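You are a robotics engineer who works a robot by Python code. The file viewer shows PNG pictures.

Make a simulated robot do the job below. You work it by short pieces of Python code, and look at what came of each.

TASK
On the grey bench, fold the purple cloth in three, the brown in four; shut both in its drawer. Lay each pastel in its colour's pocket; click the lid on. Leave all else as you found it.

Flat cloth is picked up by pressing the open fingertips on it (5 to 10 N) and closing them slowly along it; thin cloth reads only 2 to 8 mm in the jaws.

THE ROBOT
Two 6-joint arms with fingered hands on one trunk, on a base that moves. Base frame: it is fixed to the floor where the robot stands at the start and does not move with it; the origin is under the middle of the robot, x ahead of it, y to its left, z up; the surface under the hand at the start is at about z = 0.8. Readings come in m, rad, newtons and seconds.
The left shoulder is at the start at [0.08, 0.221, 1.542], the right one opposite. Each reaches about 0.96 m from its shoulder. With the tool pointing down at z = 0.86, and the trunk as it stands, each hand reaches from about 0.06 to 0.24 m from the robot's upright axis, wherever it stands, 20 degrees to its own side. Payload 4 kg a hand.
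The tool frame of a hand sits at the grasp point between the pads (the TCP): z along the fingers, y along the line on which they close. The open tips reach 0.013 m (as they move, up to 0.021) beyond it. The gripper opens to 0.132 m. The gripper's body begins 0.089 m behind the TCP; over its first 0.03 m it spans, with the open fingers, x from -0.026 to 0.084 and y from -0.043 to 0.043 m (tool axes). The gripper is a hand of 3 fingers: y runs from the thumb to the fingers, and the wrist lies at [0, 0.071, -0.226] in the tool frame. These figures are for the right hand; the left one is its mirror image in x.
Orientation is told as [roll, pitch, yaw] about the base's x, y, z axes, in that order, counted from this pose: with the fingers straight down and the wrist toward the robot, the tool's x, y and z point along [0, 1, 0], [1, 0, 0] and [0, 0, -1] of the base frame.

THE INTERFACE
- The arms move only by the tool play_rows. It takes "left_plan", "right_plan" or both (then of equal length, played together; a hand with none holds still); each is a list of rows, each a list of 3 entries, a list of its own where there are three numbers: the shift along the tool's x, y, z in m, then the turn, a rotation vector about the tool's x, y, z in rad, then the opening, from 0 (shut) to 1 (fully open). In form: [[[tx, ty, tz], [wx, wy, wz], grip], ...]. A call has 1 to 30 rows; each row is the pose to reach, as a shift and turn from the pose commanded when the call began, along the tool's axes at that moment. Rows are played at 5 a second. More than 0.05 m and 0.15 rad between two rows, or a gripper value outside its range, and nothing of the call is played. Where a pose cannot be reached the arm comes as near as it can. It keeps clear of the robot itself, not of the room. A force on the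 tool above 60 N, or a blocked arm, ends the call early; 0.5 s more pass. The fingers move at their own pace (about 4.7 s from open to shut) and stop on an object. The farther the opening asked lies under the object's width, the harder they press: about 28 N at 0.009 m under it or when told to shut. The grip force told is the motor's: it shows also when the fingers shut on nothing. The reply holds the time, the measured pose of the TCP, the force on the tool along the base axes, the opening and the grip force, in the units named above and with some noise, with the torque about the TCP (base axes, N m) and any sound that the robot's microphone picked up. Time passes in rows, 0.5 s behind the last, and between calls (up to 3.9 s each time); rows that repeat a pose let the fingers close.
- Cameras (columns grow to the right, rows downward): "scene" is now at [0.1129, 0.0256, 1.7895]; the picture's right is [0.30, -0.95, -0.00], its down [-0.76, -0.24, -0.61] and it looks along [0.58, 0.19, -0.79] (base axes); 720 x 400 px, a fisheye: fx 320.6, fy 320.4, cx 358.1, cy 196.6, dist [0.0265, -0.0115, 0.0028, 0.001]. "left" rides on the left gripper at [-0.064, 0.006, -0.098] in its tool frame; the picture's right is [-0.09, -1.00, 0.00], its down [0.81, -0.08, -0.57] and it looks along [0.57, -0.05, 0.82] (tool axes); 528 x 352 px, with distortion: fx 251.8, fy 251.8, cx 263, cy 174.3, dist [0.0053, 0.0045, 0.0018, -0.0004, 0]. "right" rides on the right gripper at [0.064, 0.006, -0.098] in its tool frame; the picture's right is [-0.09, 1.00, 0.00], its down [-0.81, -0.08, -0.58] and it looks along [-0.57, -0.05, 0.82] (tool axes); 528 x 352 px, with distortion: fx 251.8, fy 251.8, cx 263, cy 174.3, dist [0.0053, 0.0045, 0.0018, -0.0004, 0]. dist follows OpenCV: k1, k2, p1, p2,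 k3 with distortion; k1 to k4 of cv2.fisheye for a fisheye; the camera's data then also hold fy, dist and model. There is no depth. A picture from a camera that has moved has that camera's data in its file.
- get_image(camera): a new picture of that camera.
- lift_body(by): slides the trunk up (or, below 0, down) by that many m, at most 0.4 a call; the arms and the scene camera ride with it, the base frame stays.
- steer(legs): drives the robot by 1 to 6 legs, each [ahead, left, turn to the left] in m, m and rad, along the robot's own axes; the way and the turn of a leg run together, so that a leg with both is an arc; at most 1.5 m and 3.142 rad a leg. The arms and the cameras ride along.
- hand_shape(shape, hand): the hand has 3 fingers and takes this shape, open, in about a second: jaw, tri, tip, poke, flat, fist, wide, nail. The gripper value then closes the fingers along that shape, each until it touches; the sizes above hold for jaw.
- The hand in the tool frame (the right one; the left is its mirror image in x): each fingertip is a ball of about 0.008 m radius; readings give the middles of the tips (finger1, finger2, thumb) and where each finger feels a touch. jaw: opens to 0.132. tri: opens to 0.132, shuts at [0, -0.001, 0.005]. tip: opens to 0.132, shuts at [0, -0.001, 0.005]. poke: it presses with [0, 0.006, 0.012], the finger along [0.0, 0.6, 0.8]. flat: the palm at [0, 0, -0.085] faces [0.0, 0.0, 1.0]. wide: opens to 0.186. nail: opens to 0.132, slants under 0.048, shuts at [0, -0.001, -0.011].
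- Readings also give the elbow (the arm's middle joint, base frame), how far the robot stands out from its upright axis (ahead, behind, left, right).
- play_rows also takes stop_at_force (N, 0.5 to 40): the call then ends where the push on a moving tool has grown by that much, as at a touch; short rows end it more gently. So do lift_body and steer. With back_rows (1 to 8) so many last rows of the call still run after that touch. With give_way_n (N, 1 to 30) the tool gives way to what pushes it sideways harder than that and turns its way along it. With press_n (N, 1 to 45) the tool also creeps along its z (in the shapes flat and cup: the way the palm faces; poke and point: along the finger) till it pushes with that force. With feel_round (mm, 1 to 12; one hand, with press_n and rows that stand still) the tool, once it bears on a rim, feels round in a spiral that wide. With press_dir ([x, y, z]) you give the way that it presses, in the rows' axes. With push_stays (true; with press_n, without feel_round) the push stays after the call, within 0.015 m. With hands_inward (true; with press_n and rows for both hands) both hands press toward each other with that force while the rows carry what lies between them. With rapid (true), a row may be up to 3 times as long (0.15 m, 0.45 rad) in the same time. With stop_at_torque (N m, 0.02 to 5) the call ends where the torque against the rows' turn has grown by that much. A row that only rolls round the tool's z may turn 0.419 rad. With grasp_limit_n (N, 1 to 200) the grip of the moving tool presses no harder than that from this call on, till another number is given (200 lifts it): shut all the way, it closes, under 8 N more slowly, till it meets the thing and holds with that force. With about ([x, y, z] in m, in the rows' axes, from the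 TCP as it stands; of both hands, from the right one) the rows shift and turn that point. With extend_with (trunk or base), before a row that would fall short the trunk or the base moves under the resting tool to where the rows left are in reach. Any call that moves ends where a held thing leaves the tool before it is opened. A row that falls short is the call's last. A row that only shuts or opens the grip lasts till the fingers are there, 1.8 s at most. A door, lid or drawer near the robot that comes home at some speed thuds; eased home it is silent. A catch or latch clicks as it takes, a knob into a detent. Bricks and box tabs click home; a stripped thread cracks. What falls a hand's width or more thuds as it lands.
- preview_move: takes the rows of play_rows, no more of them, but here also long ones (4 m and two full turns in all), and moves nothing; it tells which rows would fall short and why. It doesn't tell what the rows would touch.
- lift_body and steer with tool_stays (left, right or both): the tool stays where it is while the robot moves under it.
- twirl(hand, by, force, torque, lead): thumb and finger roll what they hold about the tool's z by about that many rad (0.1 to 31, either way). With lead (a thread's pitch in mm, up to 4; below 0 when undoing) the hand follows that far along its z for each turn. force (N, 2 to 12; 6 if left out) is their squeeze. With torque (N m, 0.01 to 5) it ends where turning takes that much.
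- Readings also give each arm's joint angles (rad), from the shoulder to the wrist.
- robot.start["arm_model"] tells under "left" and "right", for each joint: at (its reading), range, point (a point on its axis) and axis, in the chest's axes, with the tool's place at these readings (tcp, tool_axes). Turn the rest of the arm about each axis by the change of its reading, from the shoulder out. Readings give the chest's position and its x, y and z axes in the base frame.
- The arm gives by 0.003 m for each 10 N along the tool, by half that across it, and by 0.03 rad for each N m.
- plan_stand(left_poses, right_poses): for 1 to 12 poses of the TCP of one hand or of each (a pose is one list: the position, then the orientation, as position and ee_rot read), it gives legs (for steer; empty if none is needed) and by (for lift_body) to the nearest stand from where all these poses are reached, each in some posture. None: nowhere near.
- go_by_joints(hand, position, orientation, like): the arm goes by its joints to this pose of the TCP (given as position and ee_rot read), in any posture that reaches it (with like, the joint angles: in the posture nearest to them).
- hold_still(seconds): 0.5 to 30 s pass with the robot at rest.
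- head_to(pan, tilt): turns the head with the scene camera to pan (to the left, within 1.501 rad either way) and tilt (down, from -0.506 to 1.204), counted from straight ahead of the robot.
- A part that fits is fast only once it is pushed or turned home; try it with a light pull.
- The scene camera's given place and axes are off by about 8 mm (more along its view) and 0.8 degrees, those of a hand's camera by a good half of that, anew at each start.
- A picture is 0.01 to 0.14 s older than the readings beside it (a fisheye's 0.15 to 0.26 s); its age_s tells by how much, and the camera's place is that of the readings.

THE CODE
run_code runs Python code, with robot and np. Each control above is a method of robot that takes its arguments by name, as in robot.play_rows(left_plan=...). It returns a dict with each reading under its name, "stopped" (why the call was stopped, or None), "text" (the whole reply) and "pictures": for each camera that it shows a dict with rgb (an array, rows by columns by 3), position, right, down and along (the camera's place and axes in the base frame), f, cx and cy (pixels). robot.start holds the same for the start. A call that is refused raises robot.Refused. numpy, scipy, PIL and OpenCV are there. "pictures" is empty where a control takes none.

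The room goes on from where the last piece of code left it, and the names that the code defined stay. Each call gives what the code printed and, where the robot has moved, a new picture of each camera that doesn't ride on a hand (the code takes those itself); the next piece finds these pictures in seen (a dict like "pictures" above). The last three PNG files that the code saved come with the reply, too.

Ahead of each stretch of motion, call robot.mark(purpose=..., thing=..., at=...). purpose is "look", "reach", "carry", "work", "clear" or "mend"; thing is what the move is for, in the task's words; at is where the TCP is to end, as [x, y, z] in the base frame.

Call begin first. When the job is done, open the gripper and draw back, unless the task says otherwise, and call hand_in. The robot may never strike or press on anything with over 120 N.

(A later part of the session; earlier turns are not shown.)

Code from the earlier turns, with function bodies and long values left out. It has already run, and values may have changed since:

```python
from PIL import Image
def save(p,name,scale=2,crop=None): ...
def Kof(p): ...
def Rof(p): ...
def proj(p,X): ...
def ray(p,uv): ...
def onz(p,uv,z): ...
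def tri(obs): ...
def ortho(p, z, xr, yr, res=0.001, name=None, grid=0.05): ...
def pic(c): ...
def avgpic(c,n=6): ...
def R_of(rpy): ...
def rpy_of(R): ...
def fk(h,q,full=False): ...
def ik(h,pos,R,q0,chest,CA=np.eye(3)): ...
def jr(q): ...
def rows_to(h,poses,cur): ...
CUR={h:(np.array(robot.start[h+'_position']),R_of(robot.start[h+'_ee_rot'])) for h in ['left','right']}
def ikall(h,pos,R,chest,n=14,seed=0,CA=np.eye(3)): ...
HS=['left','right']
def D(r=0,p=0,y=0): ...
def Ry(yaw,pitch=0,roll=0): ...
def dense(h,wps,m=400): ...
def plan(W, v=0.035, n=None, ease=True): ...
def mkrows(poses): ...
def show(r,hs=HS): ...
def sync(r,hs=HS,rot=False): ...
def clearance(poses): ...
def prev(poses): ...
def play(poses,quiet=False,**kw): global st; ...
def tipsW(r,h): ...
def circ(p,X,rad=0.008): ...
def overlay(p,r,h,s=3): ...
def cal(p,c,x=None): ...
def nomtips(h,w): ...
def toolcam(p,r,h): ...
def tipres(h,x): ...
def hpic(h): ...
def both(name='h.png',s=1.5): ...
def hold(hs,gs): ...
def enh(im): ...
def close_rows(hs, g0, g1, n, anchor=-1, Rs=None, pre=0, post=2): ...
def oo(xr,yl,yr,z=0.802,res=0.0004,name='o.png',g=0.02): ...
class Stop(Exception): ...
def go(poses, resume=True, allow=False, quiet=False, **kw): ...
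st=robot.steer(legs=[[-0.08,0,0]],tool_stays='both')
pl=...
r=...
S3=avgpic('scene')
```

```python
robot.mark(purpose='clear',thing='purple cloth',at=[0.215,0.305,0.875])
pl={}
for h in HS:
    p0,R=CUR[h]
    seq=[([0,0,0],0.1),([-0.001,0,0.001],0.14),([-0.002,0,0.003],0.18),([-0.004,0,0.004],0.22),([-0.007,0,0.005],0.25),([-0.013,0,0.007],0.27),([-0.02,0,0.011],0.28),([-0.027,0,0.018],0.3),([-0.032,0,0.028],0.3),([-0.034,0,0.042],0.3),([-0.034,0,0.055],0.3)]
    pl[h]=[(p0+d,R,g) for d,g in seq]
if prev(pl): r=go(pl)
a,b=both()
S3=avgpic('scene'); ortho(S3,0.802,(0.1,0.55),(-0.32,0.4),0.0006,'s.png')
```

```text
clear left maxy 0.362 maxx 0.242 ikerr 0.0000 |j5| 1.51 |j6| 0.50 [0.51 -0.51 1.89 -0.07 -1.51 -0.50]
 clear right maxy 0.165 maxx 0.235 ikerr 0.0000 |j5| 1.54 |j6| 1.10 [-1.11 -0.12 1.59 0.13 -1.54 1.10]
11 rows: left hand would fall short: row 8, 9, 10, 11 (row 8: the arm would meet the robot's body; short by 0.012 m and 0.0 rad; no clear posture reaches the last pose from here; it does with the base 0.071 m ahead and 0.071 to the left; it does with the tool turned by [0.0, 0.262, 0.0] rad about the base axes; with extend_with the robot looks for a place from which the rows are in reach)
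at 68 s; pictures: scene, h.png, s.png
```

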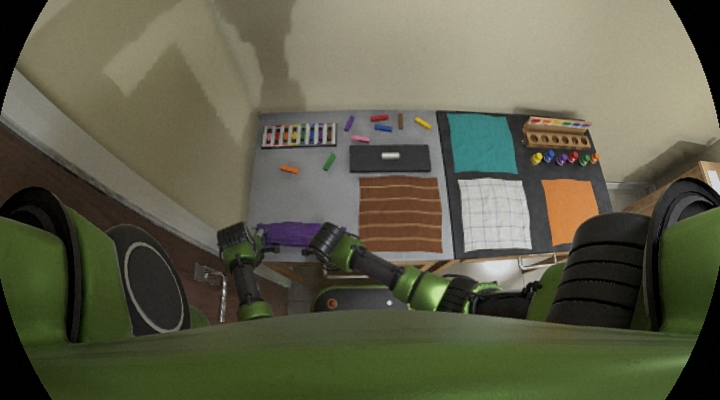

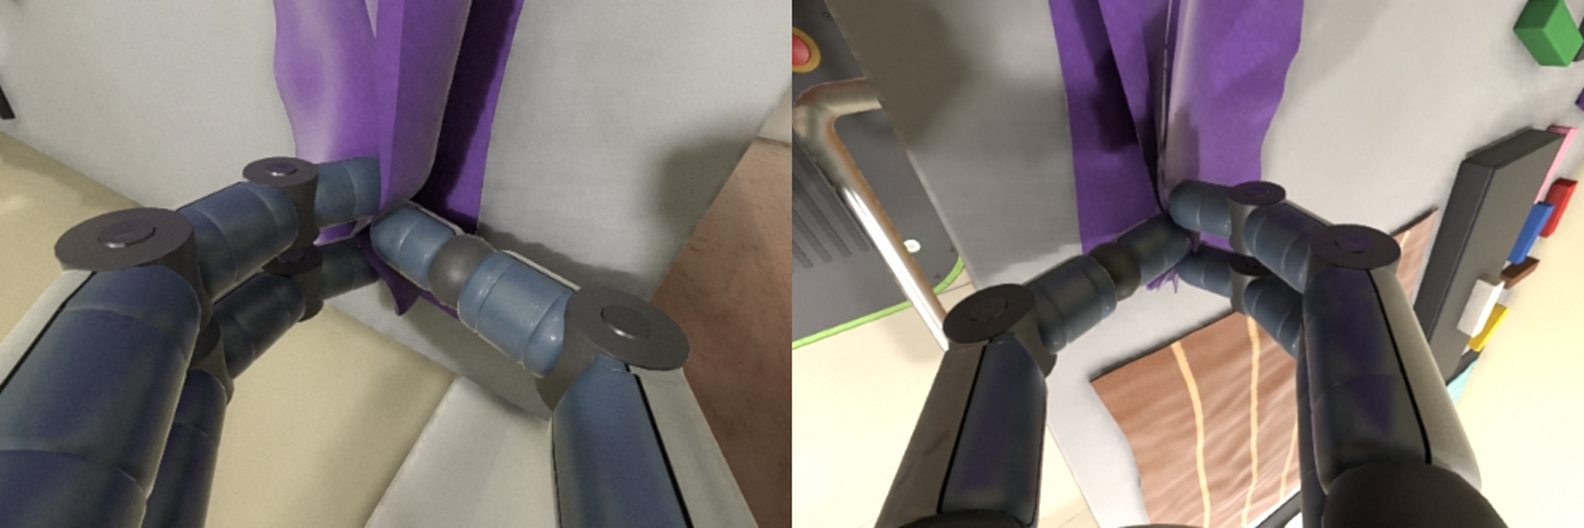

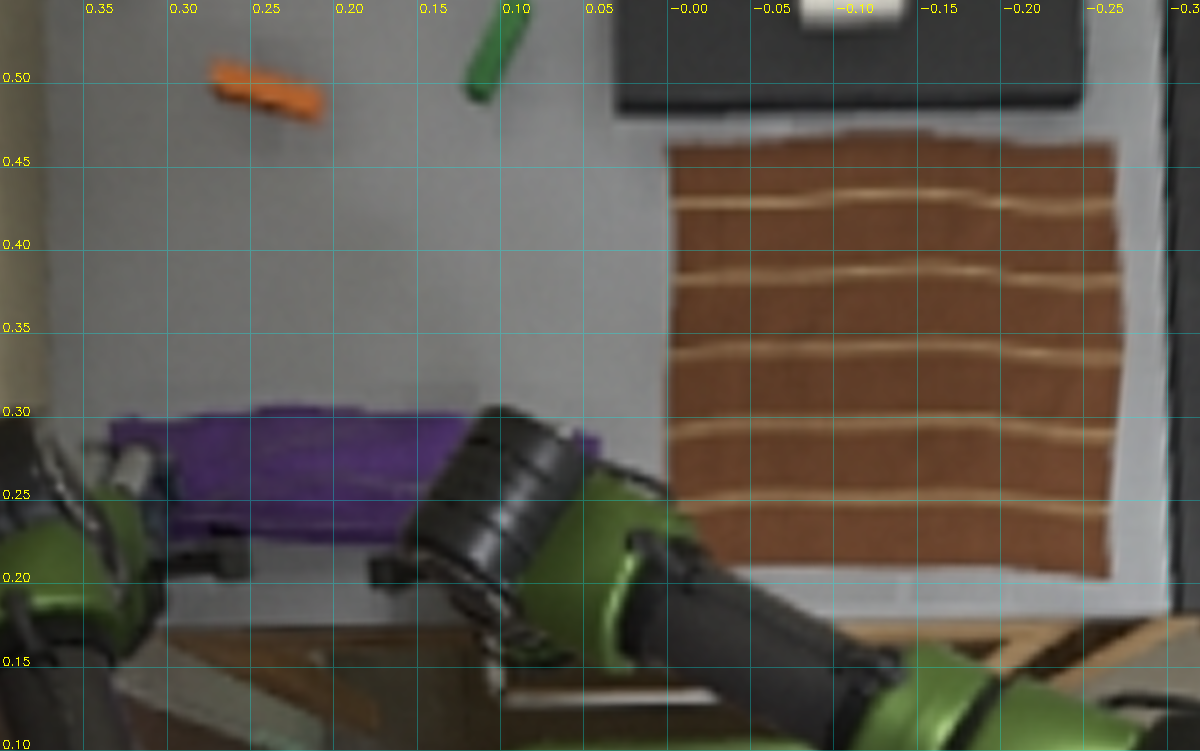

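```python
pl={}
for h in HS:
    p0,R=CUR[h]
    seq=[([0,0,0],0.1,-32),([-0.001,0,0.001],0.14,-32),([-0.002,0,0.003],0.18,-32),([-0.004,0,0.004],0.22,-31),([-0.007,0,0.005],0.25,-30),([-0.012,0,0.007],0.27,-28),([-0.017,0,0.011],0.28,-26),([-0.021,0,0.018],0.3,-24),([-0.022,0,0.028],0.3,-22),([-0.02,0,0.040],0.3,-21),([-0.015,0,0.05],0.3,-21)]
    pl[h]=[(p0+d,Ry(0,pt),g) for d,g,pt in seq]
if prev(pl): r=go(pl)
a,b=both()
S3=avgpic('scene'); ortho(S3,0.802,(0.1,0.55),(-0.32,0.4),0.0006,'s.png')
```

```text
clear left maxy 0.362 maxx 0.272 ikerr 0.0000 |j5| 1.75 |j6| 0.42 [0.37 -0.37 1.81 -0.12 -1.75 -0.38]
 clear right maxy 0.165 maxx 0.265 ikerr 0.0000 |j5| 1.67 |j6| 1.00 [-0.95 -0.03 1.51 0.27 -1.67 0.95]
11 rows: every row is in reach
t 71.4 stopped None trunk [-0.809, 0.031]
  left [0.2318, 0.3066, 0.8763] [  0.1 -21.2  -0.1] F [0.1, -0.7, -1.4] w 0.0385 gf 0.0 q [0.38 -0.38 1.82 -0.12 -1.75 -0.38]
  right [0.2247, 0.0747, 0.8759] [ -0.2 -21.    0.1] F [0.8, -0.8, -0.1] w 0.0389 gf 0.1 q [-0.96 -0.04 1.52 0.27 -1.68 0.96]
  > left joints allow a turn about the tool's z of: [2.094, -1.92]
  > right joints allow a turn about the tool's z of: [1.745, -4.189]
at 71 s; pictures: scene, h.png, s.png
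```

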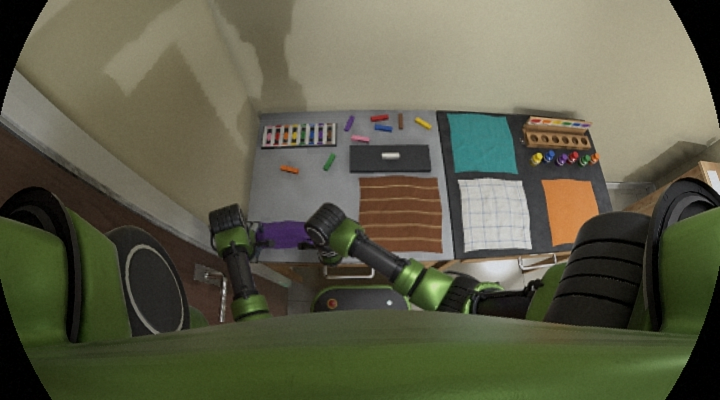

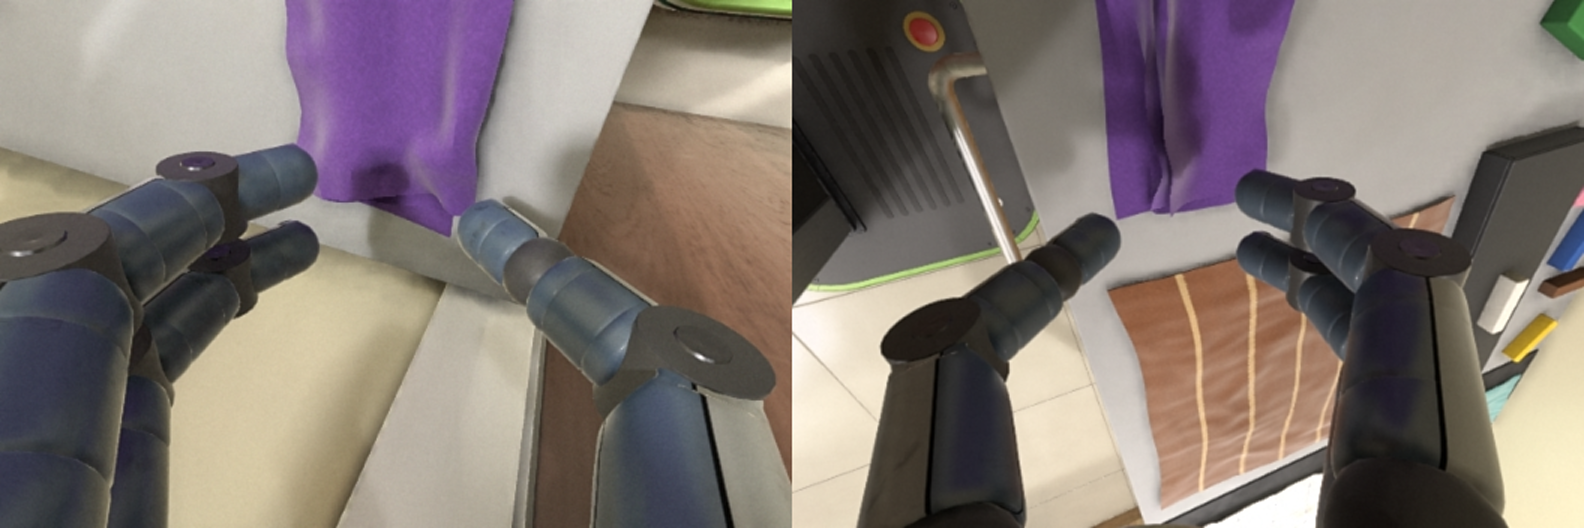

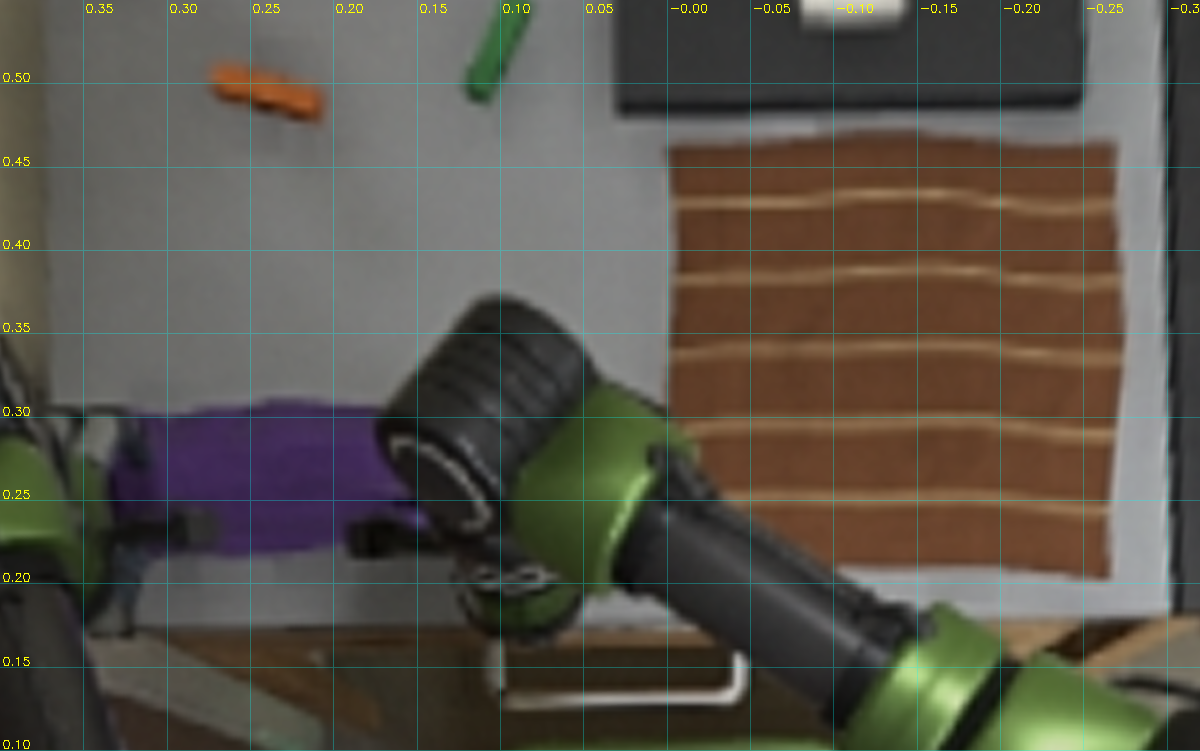

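```python
a=cal(avgpic('left',4),'left');b=cal(avgpic('right',4),'right')
ortho(a,0.806,(0.18,0.34),(0.22,0.38),0.00025,'/tmp/a.png',0.02);ortho(b,0.806,(0.18,0.34),(0.0,0.18),0.00025,'/tmp/b.png',0.02)
im=np.hstack([np.array(Image.open('/tmp/a.png')),np.array(Image.open('/tmp/b.png'))]); Image.fromarray((255*(im/255)**0.7).astype(np.uint8)).save('o.png')
save(b,'r.png',6,(180,0,360,170))
ortho(b,0.802,(0.17,0.5),(-0.3,0.05),0.0004,'b.png',0.02)
```

```text
at 71 s; pictures: o.png, r.png, b.png
```

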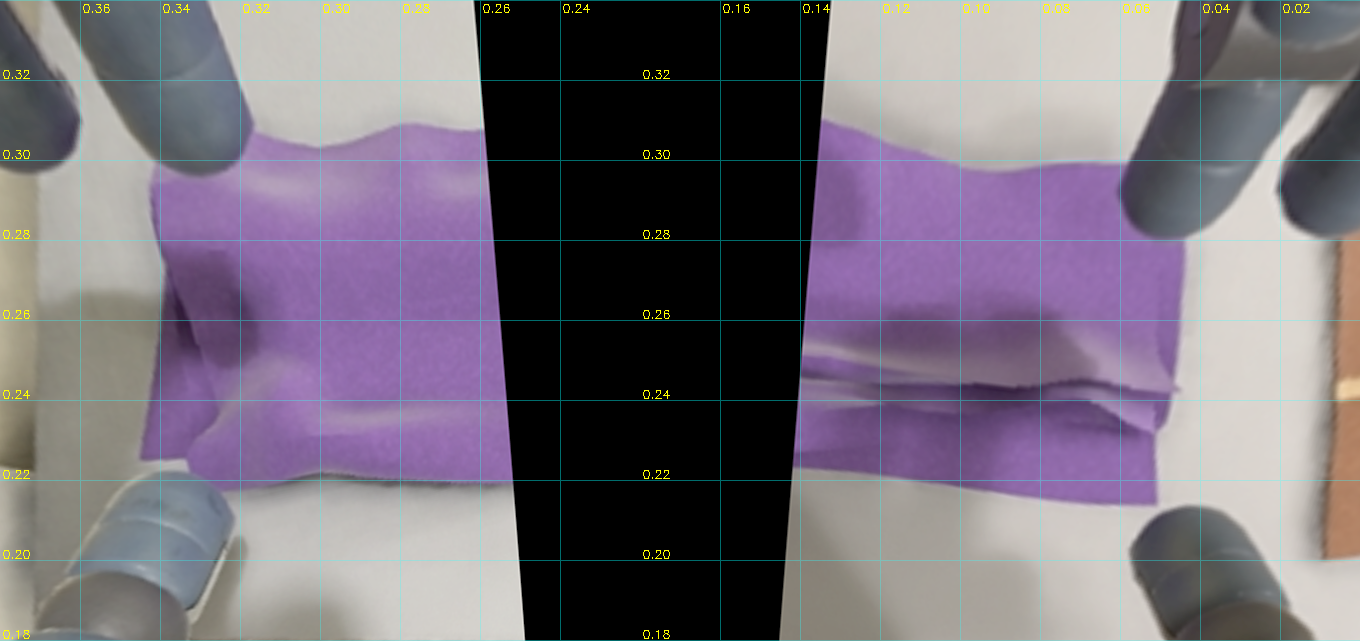

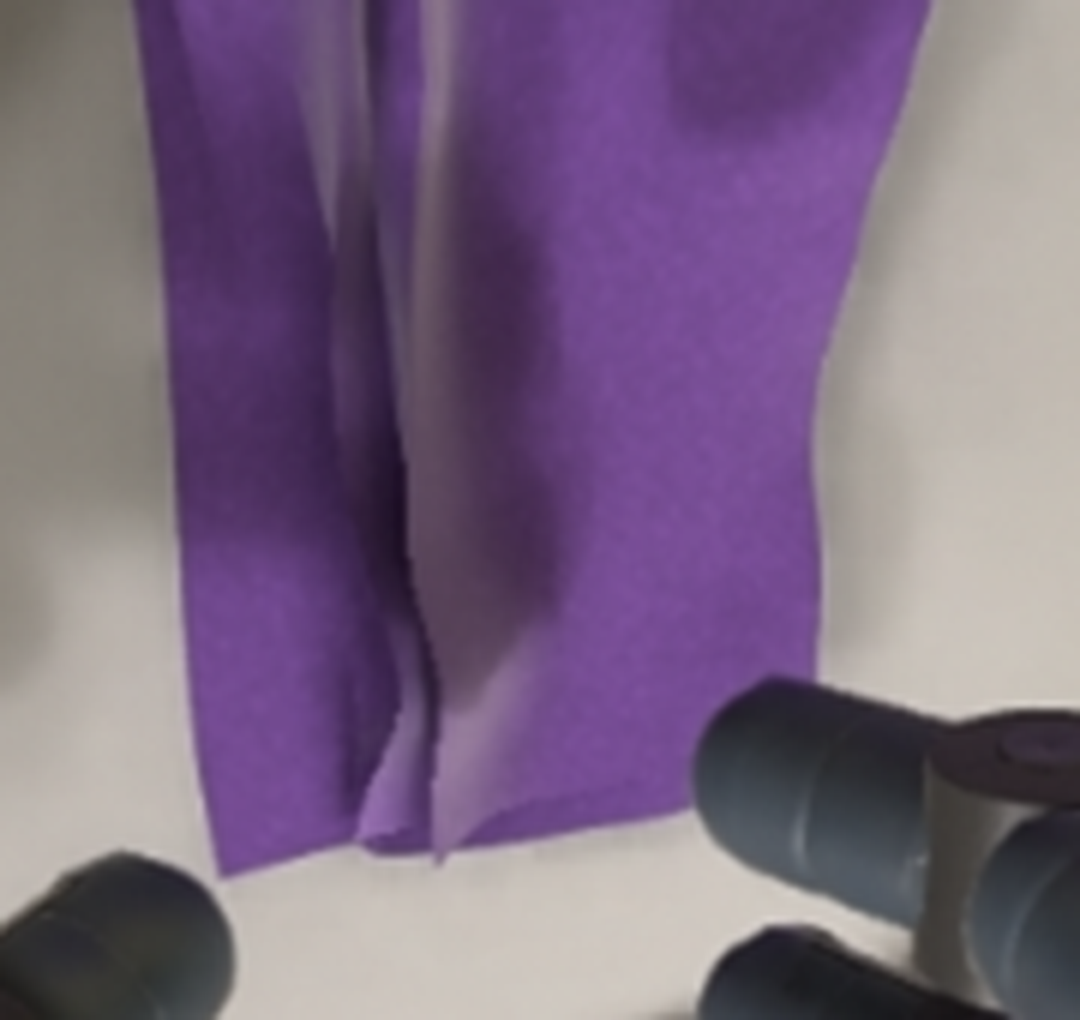

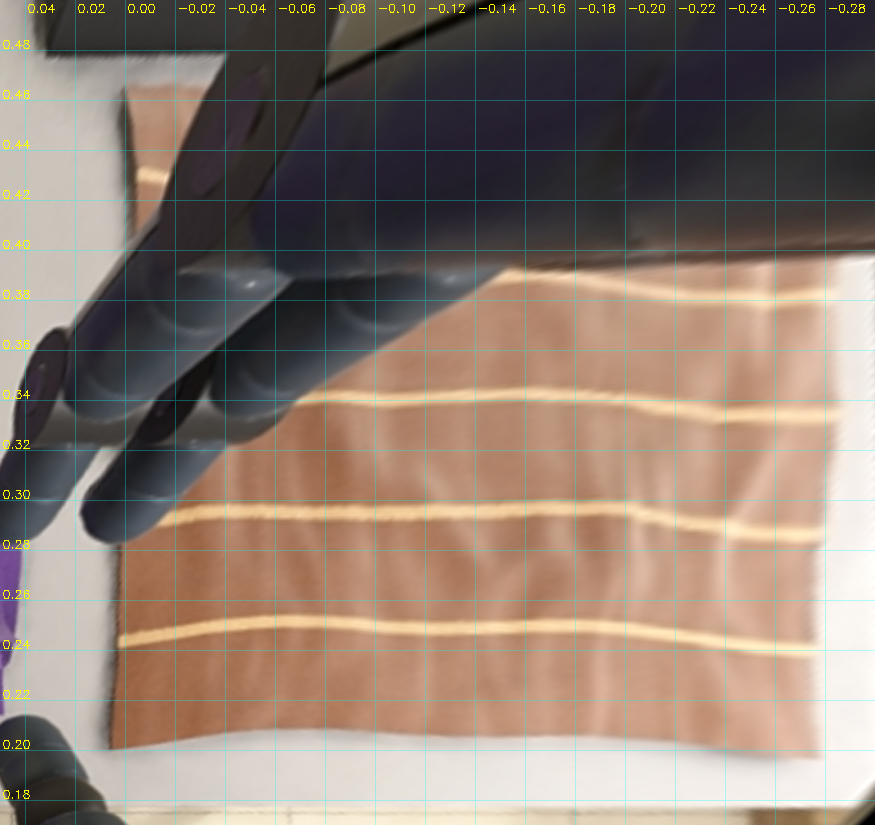

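```python
robot.mark(purpose='reach',thing='brown cloth',at=[0.3365,-0.035,0.815])
pl=plan({'left':[([0.29,0.16,0.875],Ry(0,-15),0.35),([0.333,-0.02,0.845],Ry(0,-4),0.38),([0.3365,-0.035,0.82],Ry(0,-0.3),0.38)],
         'right':[([0.28,-0.07,0.875],Ry(0,-15),0.35),([0.326,-0.228,0.845],Ry(0,-4),0.38),([0.3295,-0.243,0.82],Ry(0,-0.3),0.38)]},v=0.03)
if prev(pl):
    r=go(pl)
    oo((0.2,0.48),(-0.12,0.04),(-0.32,-0.16))
```

```text
clear left maxy 0.358 maxx 0.461 ikerr 0.0000 |j5| 1.93 |j6| 0.55 [-0.56 0.44 0.67 0.35 -1.71 0.50]
 clear right maxy 0.161 maxx 0.454 ikerr 0.0000 |j5| 1.99 |j6| 0.94 [0.05 0.14 1.10 -0.04 -1.94 -0.06]
16 rows: every row is in reach
t 75.7 stopped None trunk [-0.809, 0.031]
  left [0.337, -0.0348, 0.8192] [ 0.2 -0.4  0.2] F [0.3, -0.7, 0.3] w 0.0486 gf 0.1 q [-0.56 0.41 0.72 0.35 -1.72 0.52]
  right [0.3302, -0.2427, 0.8201] [-0.1 -0.5  0.2] F [0.3, -0.7, -0.1] w 0.0493 gf 0.1 q [0.05 0.12 1.14 -0.04 -1.95 -0.05]
  > left joints allow a turn about the tool's z of: [3.665, -2.269]
  > right joints allow a turn about the tool's z of: [3.142, -2.967]
at 76 s; pictures: scene, a.png, b.png, o.png
```

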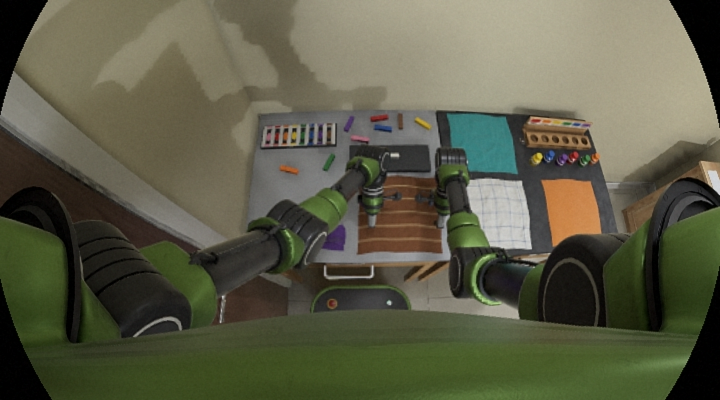

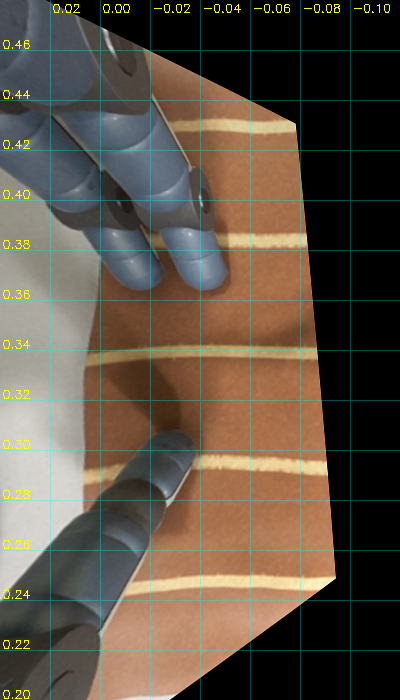

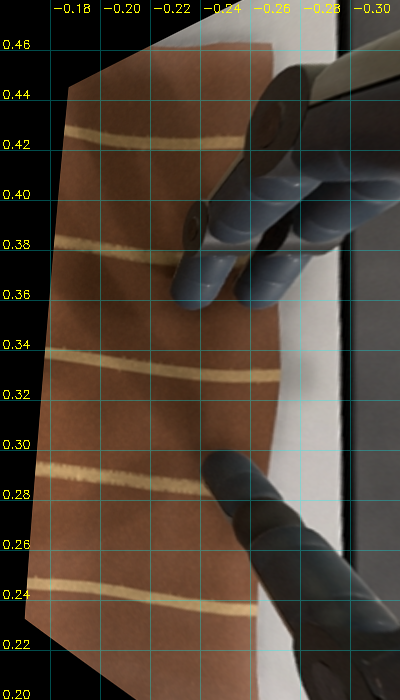

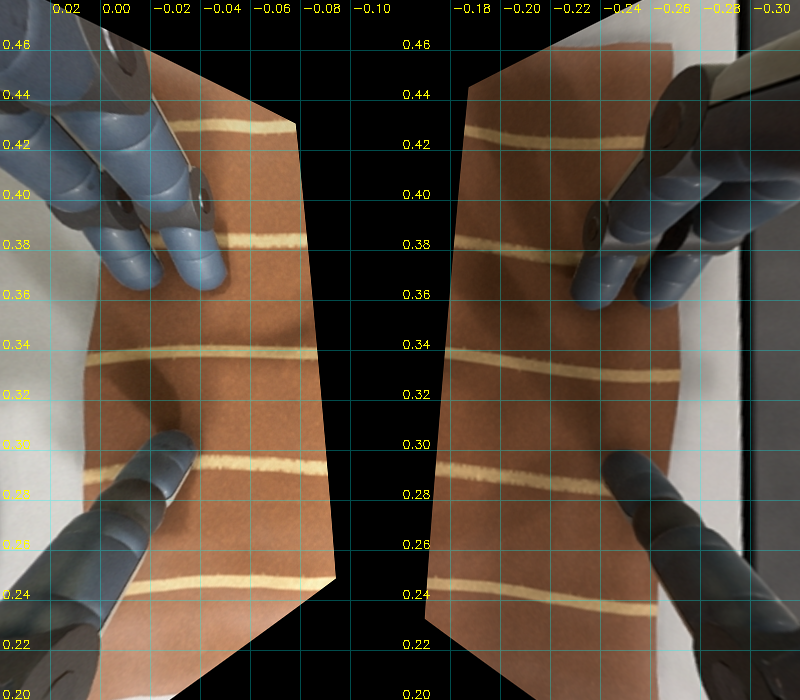

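```python
robot.mark(purpose='work',thing='brown cloth',at=[0.32,-0.035,0.813])
r=go(close_rows(HS,0.38,0.2,8,-0.7,pre=5,post=0),press_n=8)
print(r['left_fingertips'],r['right_fingertips'],r['left_torque'],r['right_torque'])
a,b=both()
```

```text
t 79.0 stopped None trunk [-0.809, 0.031]
  left [0.3289, -0.0358, 0.8125] [ 0.1 -0.6  0.1] F [1.0, -2.1, 5.2] w 0.0176 gf 2.6 q [-0.57 0.40 0.70 0.36 -1.70 0.52]
  right [0.3214, -0.2431, 0.8125] [-0.1 -0.5  0.1] F [0.6, -0.8, 3.9] w 0.0162 gf 2.6 q [0.05 0.11 1.13 -0.04 -1.92 -0.06]
  > left_touch: [-, -, [-0.0012, -0.011, 0.0126]]
  > left joints allow a turn about the tool's z of: [3.665, -2.269]
  > right joints allow a turn about the tool's z of: [3.142, -2.967]
[[-0.0113, 0.012, 0.0036], [0.012, 0.0122, 0.0024], [-0.0005, -0.0123, 0.0018]] [[0.0119, 0.0112, 0.0029], [-0.0114, 0.0111, 0.0031], [0.0004, -0.0117, 0.0012]] [0.16, 0.09, -0.03] [0.09, 0.13, -0.01]
at 79 s; pictures: scene, h.png
```

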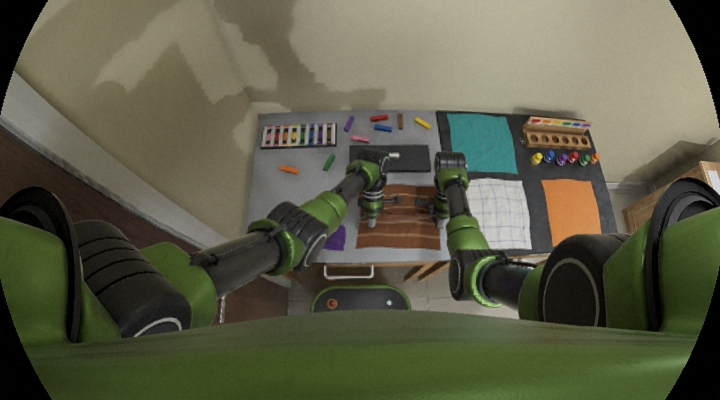

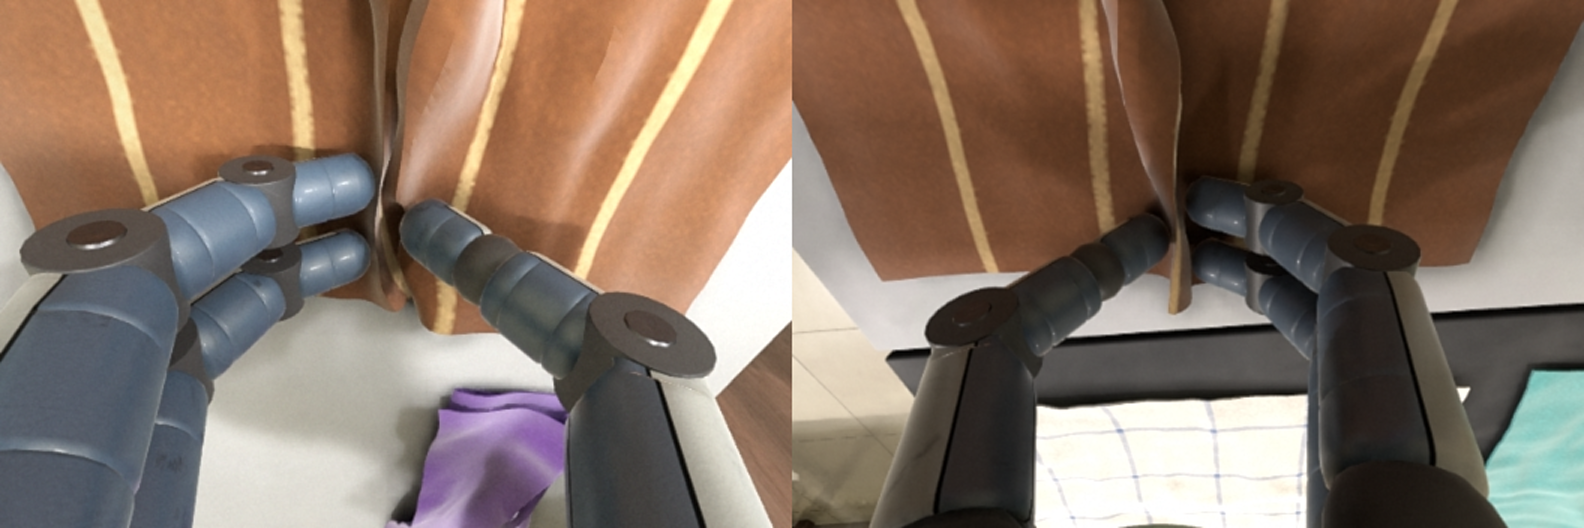

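```python
a=avgpic('left',4); save(a,'l.png',4,(190,0,420,352))
S3=avgpic('scene'); ortho(S3,0.802,(0.1,0.55),(-0.32,0.4),0.0006,'s.png')
```

```text
at 79 s; pictures: l.png, s.png
```

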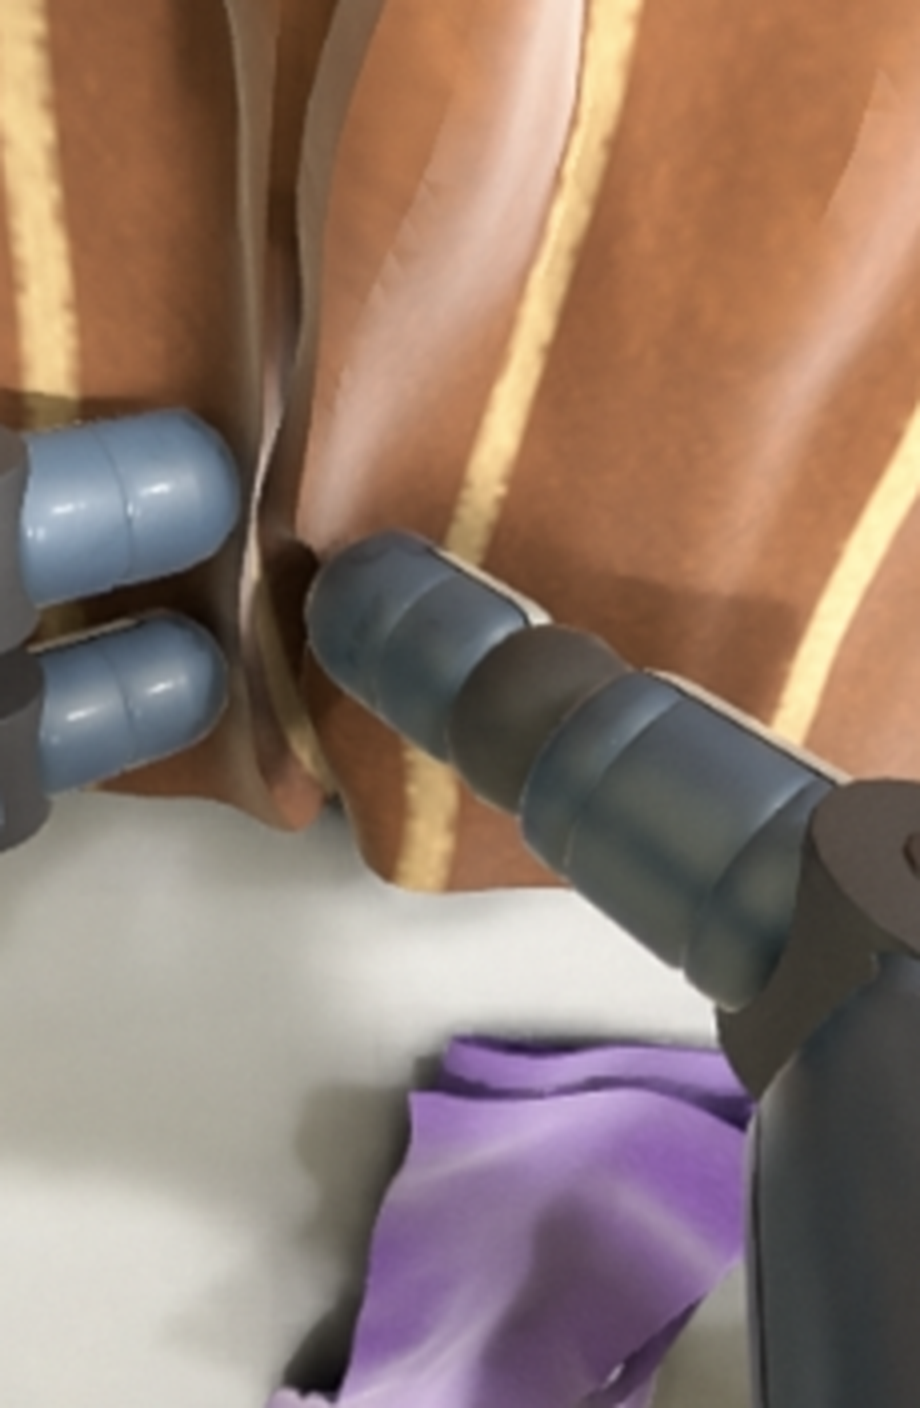

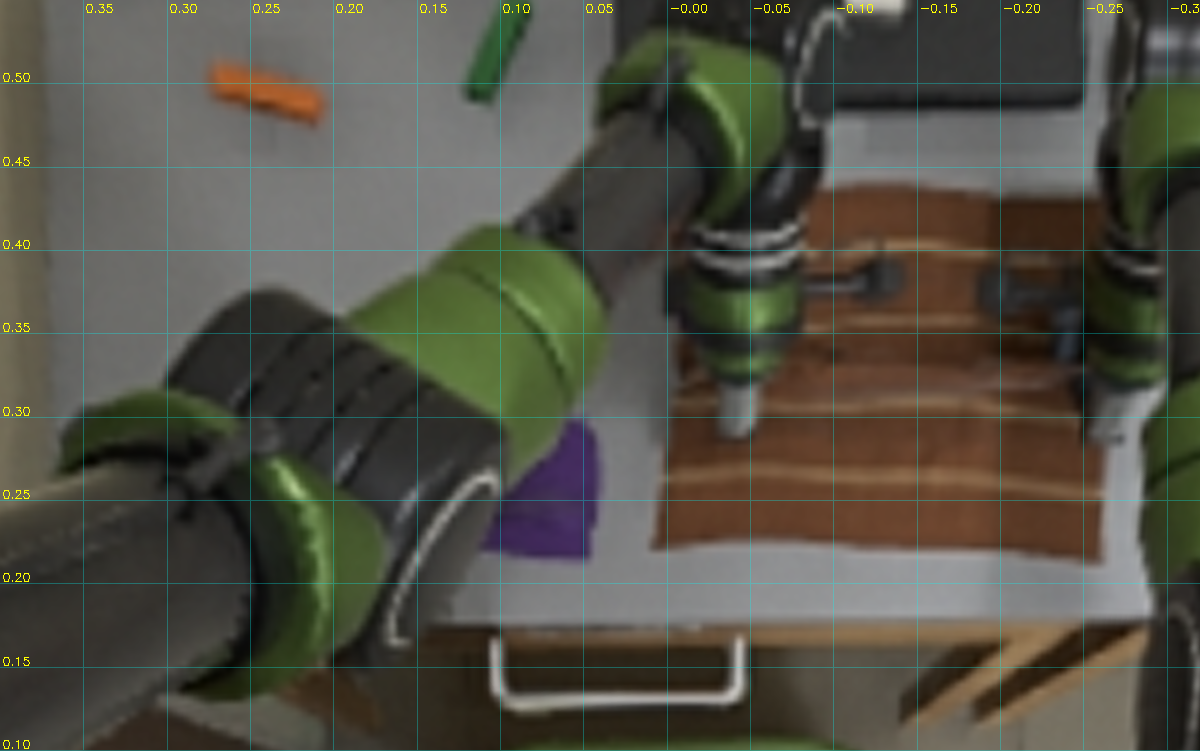

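```python
r=go(hold(HS,[0.12,0.06,0,0,0]),press_n=6)
robot.mark(purpose='work',thing='brown cloth',at=[0.365,-0.035,0.94])
pl=plan({'left':[([0.335,-0.035,0.86],Ry(0,-10),0),([0.365,-0.034,0.94],Ry(0,-24),0)],'right':[([0.332,-0.243,0.86],Ry(0,-10),0),([0.365,-0.244,0.94],Ry(0,-24),0)]},n=11)
if prev(pl): r=go(pl,resume=False,allow=True)
a,b=both()
S3=avgpic('scene'); ortho(S3,0.802,(0.1,0.55),(-0.32,0.4),0.0006,'s.png')
```

```text
t 81.2 stopped None trunk [-0.809, 0.031]
  left [0.3291, -0.0359, 0.8124] [ 0.  -0.5  0.2] F [1.4, -1.1, 6.7] w 0.0072 gf 27.5 q [-0.57 0.41 0.70 0.36 -1.70 0.52]
  right [0.3217, -0.2422, 0.8123] [-0.1 -0.5  0.2] F [0.8, 1.3, 4.1] w 0.0079 gf 27.7 q [0.05 0.11 1.13 -0.04 -1.92 -0.06]
  > left_mean force: [0.77, -1.09, 5.73]
  > right_mean force: [0.62, 0.33, 5.38]
  > left joints allow a turn about the tool's z of: [3.665, -2.269]
  > right joints allow a turn about the tool's z of: [3.142, -2.967]
 clear left maxy 0.237 maxx 0.451 ikerr 0.0000 |j5| 1.86 |j6| 0.67 [-0.64 0.11 1.53 0.17 -1.86 0.67]
 clear right maxy -0.152 maxx 0.444 ikerr 0.0000 |j5| 1.95 |j6| 0.07 [0.06 -0.11 1.78 -0.02 -1.95 -0.07]
11 rows: every row is in reach
t 83.9 stopped None trunk [-0.809, 0.031]
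  left [0.3642, -0.034, 0.9383] [ -0.3 -24.1   0.1] F [0.0, -4.2, -1.8] w 0.0068 gf 28.2 q [-0.65 0.10 1.54 0.18 -1.86 0.68]
  right [0.3653, -0.244, 0.9385] [  0.3 -24.1  -0.2] F [0.7, 1.8, -0.4] w 0.0076 gf 28.4 q [0.07 -0.12 1.79 -0.02 -1.94 -0.07]
  > left joints allow a turn about the tool's z of: [3.84, -2.269]
  > right joints allow a turn about the tool's z of: [2.967, -2.793]
at 85 s; pictures: scene, h.png, s.png
```

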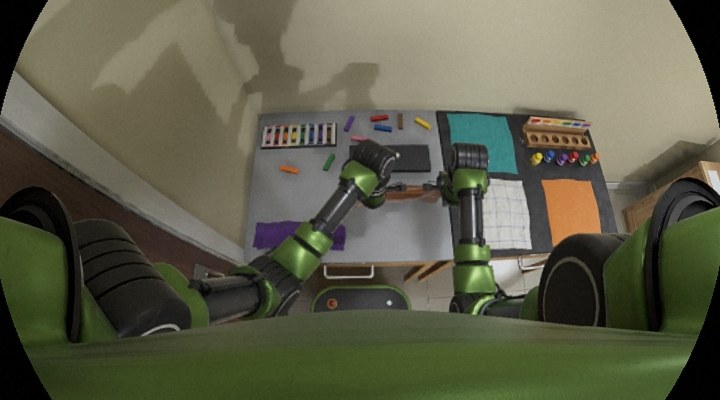

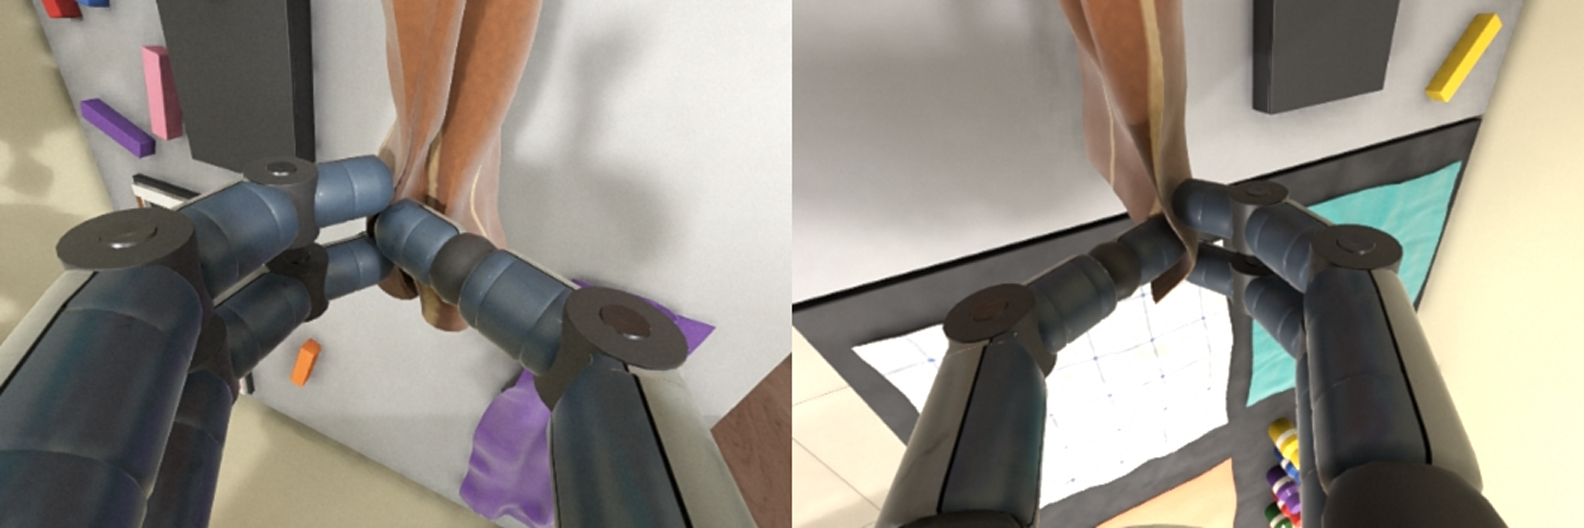

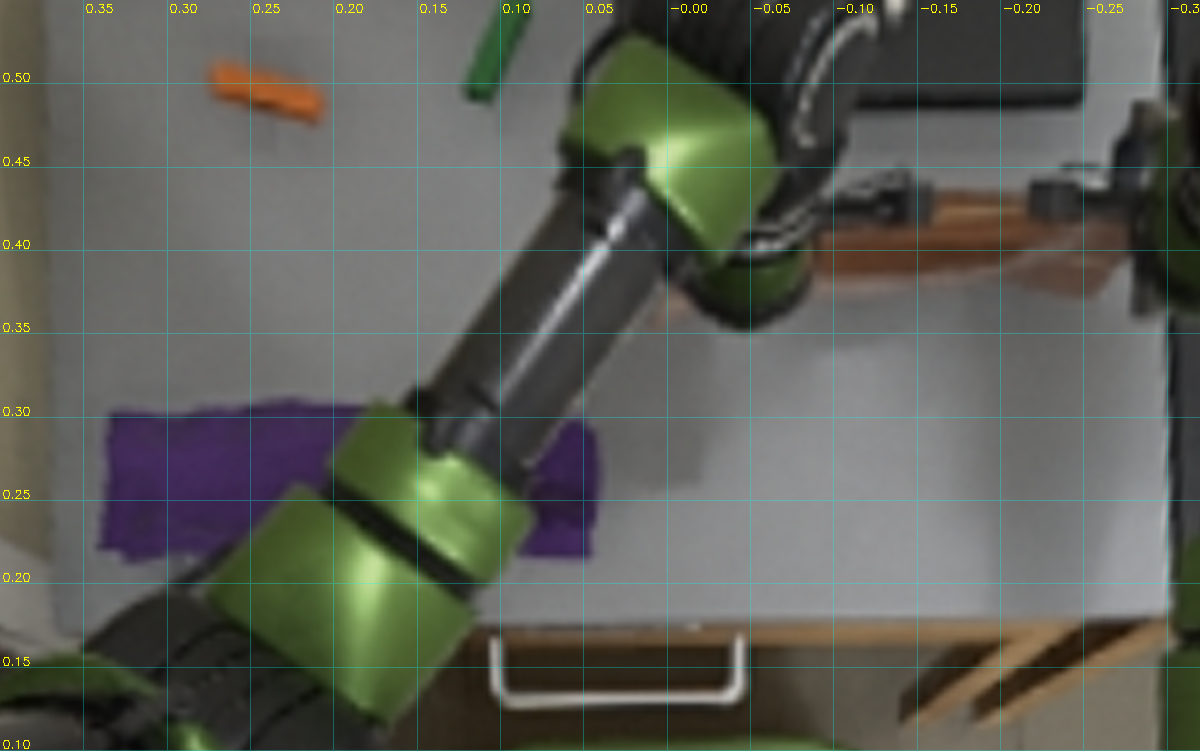

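```python
robot.mark(purpose='work',thing='brown cloth',at=[0.232,-0.035,0.826])
W={h:[([0.33,y,0.925],Ry(0,-25),0),([0.283,y,0.884],Ry(0,-28),0),([0.232,y,0.826],Ry(0,-32),0)] for h,y in [('left',-0.035),('right',-0.2425)]}
pl=plan(W,n=16)
if prev(pl): r=go(pl,resume=False,allow=True)
a,b=both()
S3=avgpic('scene'); ortho(S3,0.802,(0.1,0.55),(-0.32,0.4),0.0006,'s.png')
```

```text
clear left maxy 0.295 maxx 0.390 ikerr 0.0000 |j5| 1.86 |j6| 0.95 [-0.97 -0.13 1.44 0.12 -1.39 0.95]
 clear right maxy -0.141 maxx 0.391 ikerr 0.0000 |j5| 1.94 |j6| 0.11 [0.12 -0.47 1.70 -0.02 -1.37 -0.11]
16 rows: every row is in reach
t 89.1 stopped None trunk [-0.809, 0.031]
  left [0.231, -0.0345, 0.8249] [  0.  -32.    0.2] F [0.2, -2.9, -0.7] w 0.0068 gf 27.9 q [-0.98 -0.14 1.45 0.12 -1.39 0.96]
  right [0.2316, -0.2428, 0.8239] [  0.  -31.9  -0.1] F [1.6, 0.2, 1.1] w 0.0076 gf 27.8 q [0.12 -0.47 1.70 -0.02 -1.36 -0.12]
  > left joints allow a turn about the tool's z of: [4.189, -1.396]
  > right joints allow a turn about the tool's z of: [0.349, -2.618]
at 89 s; pictures: scene, h.png, s.png
```

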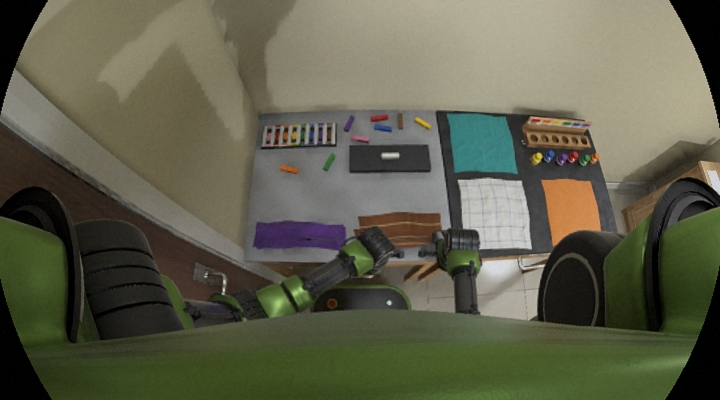

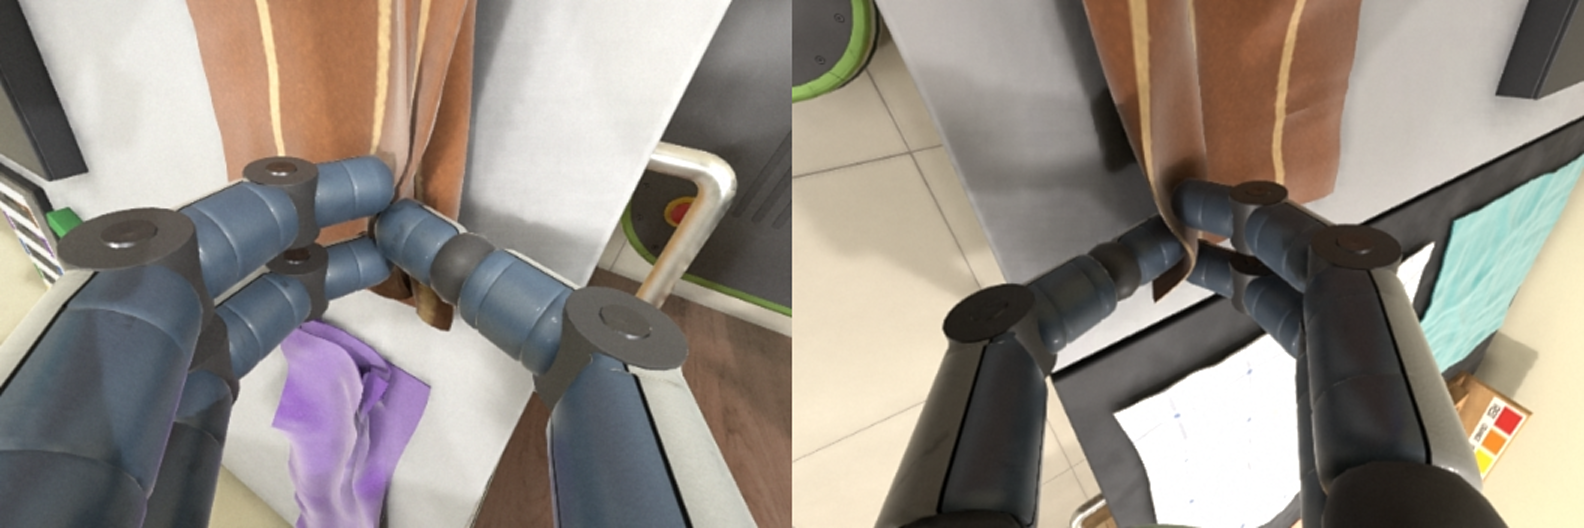

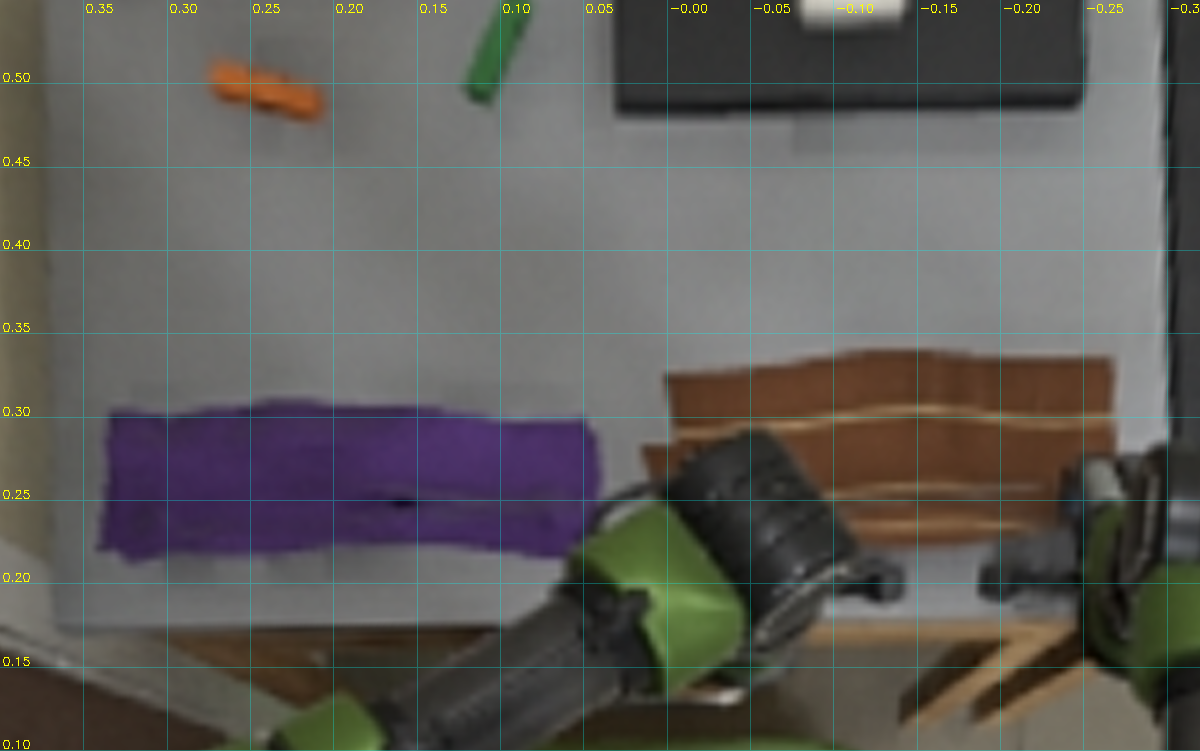

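```python
robot.mark(purpose='work',thing='brown cloth',at=[0.196,-0.035,0.826])
st=robot.steer(legs=[[-0.036,0,0]]); show(st); print(st['robot x, y, heading']); sync(st,rot=True)
a,b=both()
S3=avgpic('scene'); ortho(S3,0.802,(0.1,0.45),(-0.32,0.2),0.0004,'s.png')
```

```text
t 89.9 stopped None trunk [-0.809, 0.031]
  left [0.1844, -0.0338, 0.8275] [  0.  -32.5   0.2] F [0.6, -3.0, -0.9] w 0.0068 gf 28.2 q [-0.98 -0.14 1.44 0.12 -1.38 0.96]
  right [0.1847, -0.2426, 0.827] [  0.  -32.5  -0.1] F [0.9, 0.4, 1.0] w 0.0076 gf 27.9 q [0.12 -0.47 1.70 -0.02 -1.36 -0.12]
[-0.1161, -0.0019, -0.005]
at 91 s; pictures: scene, h.png, s.png
```

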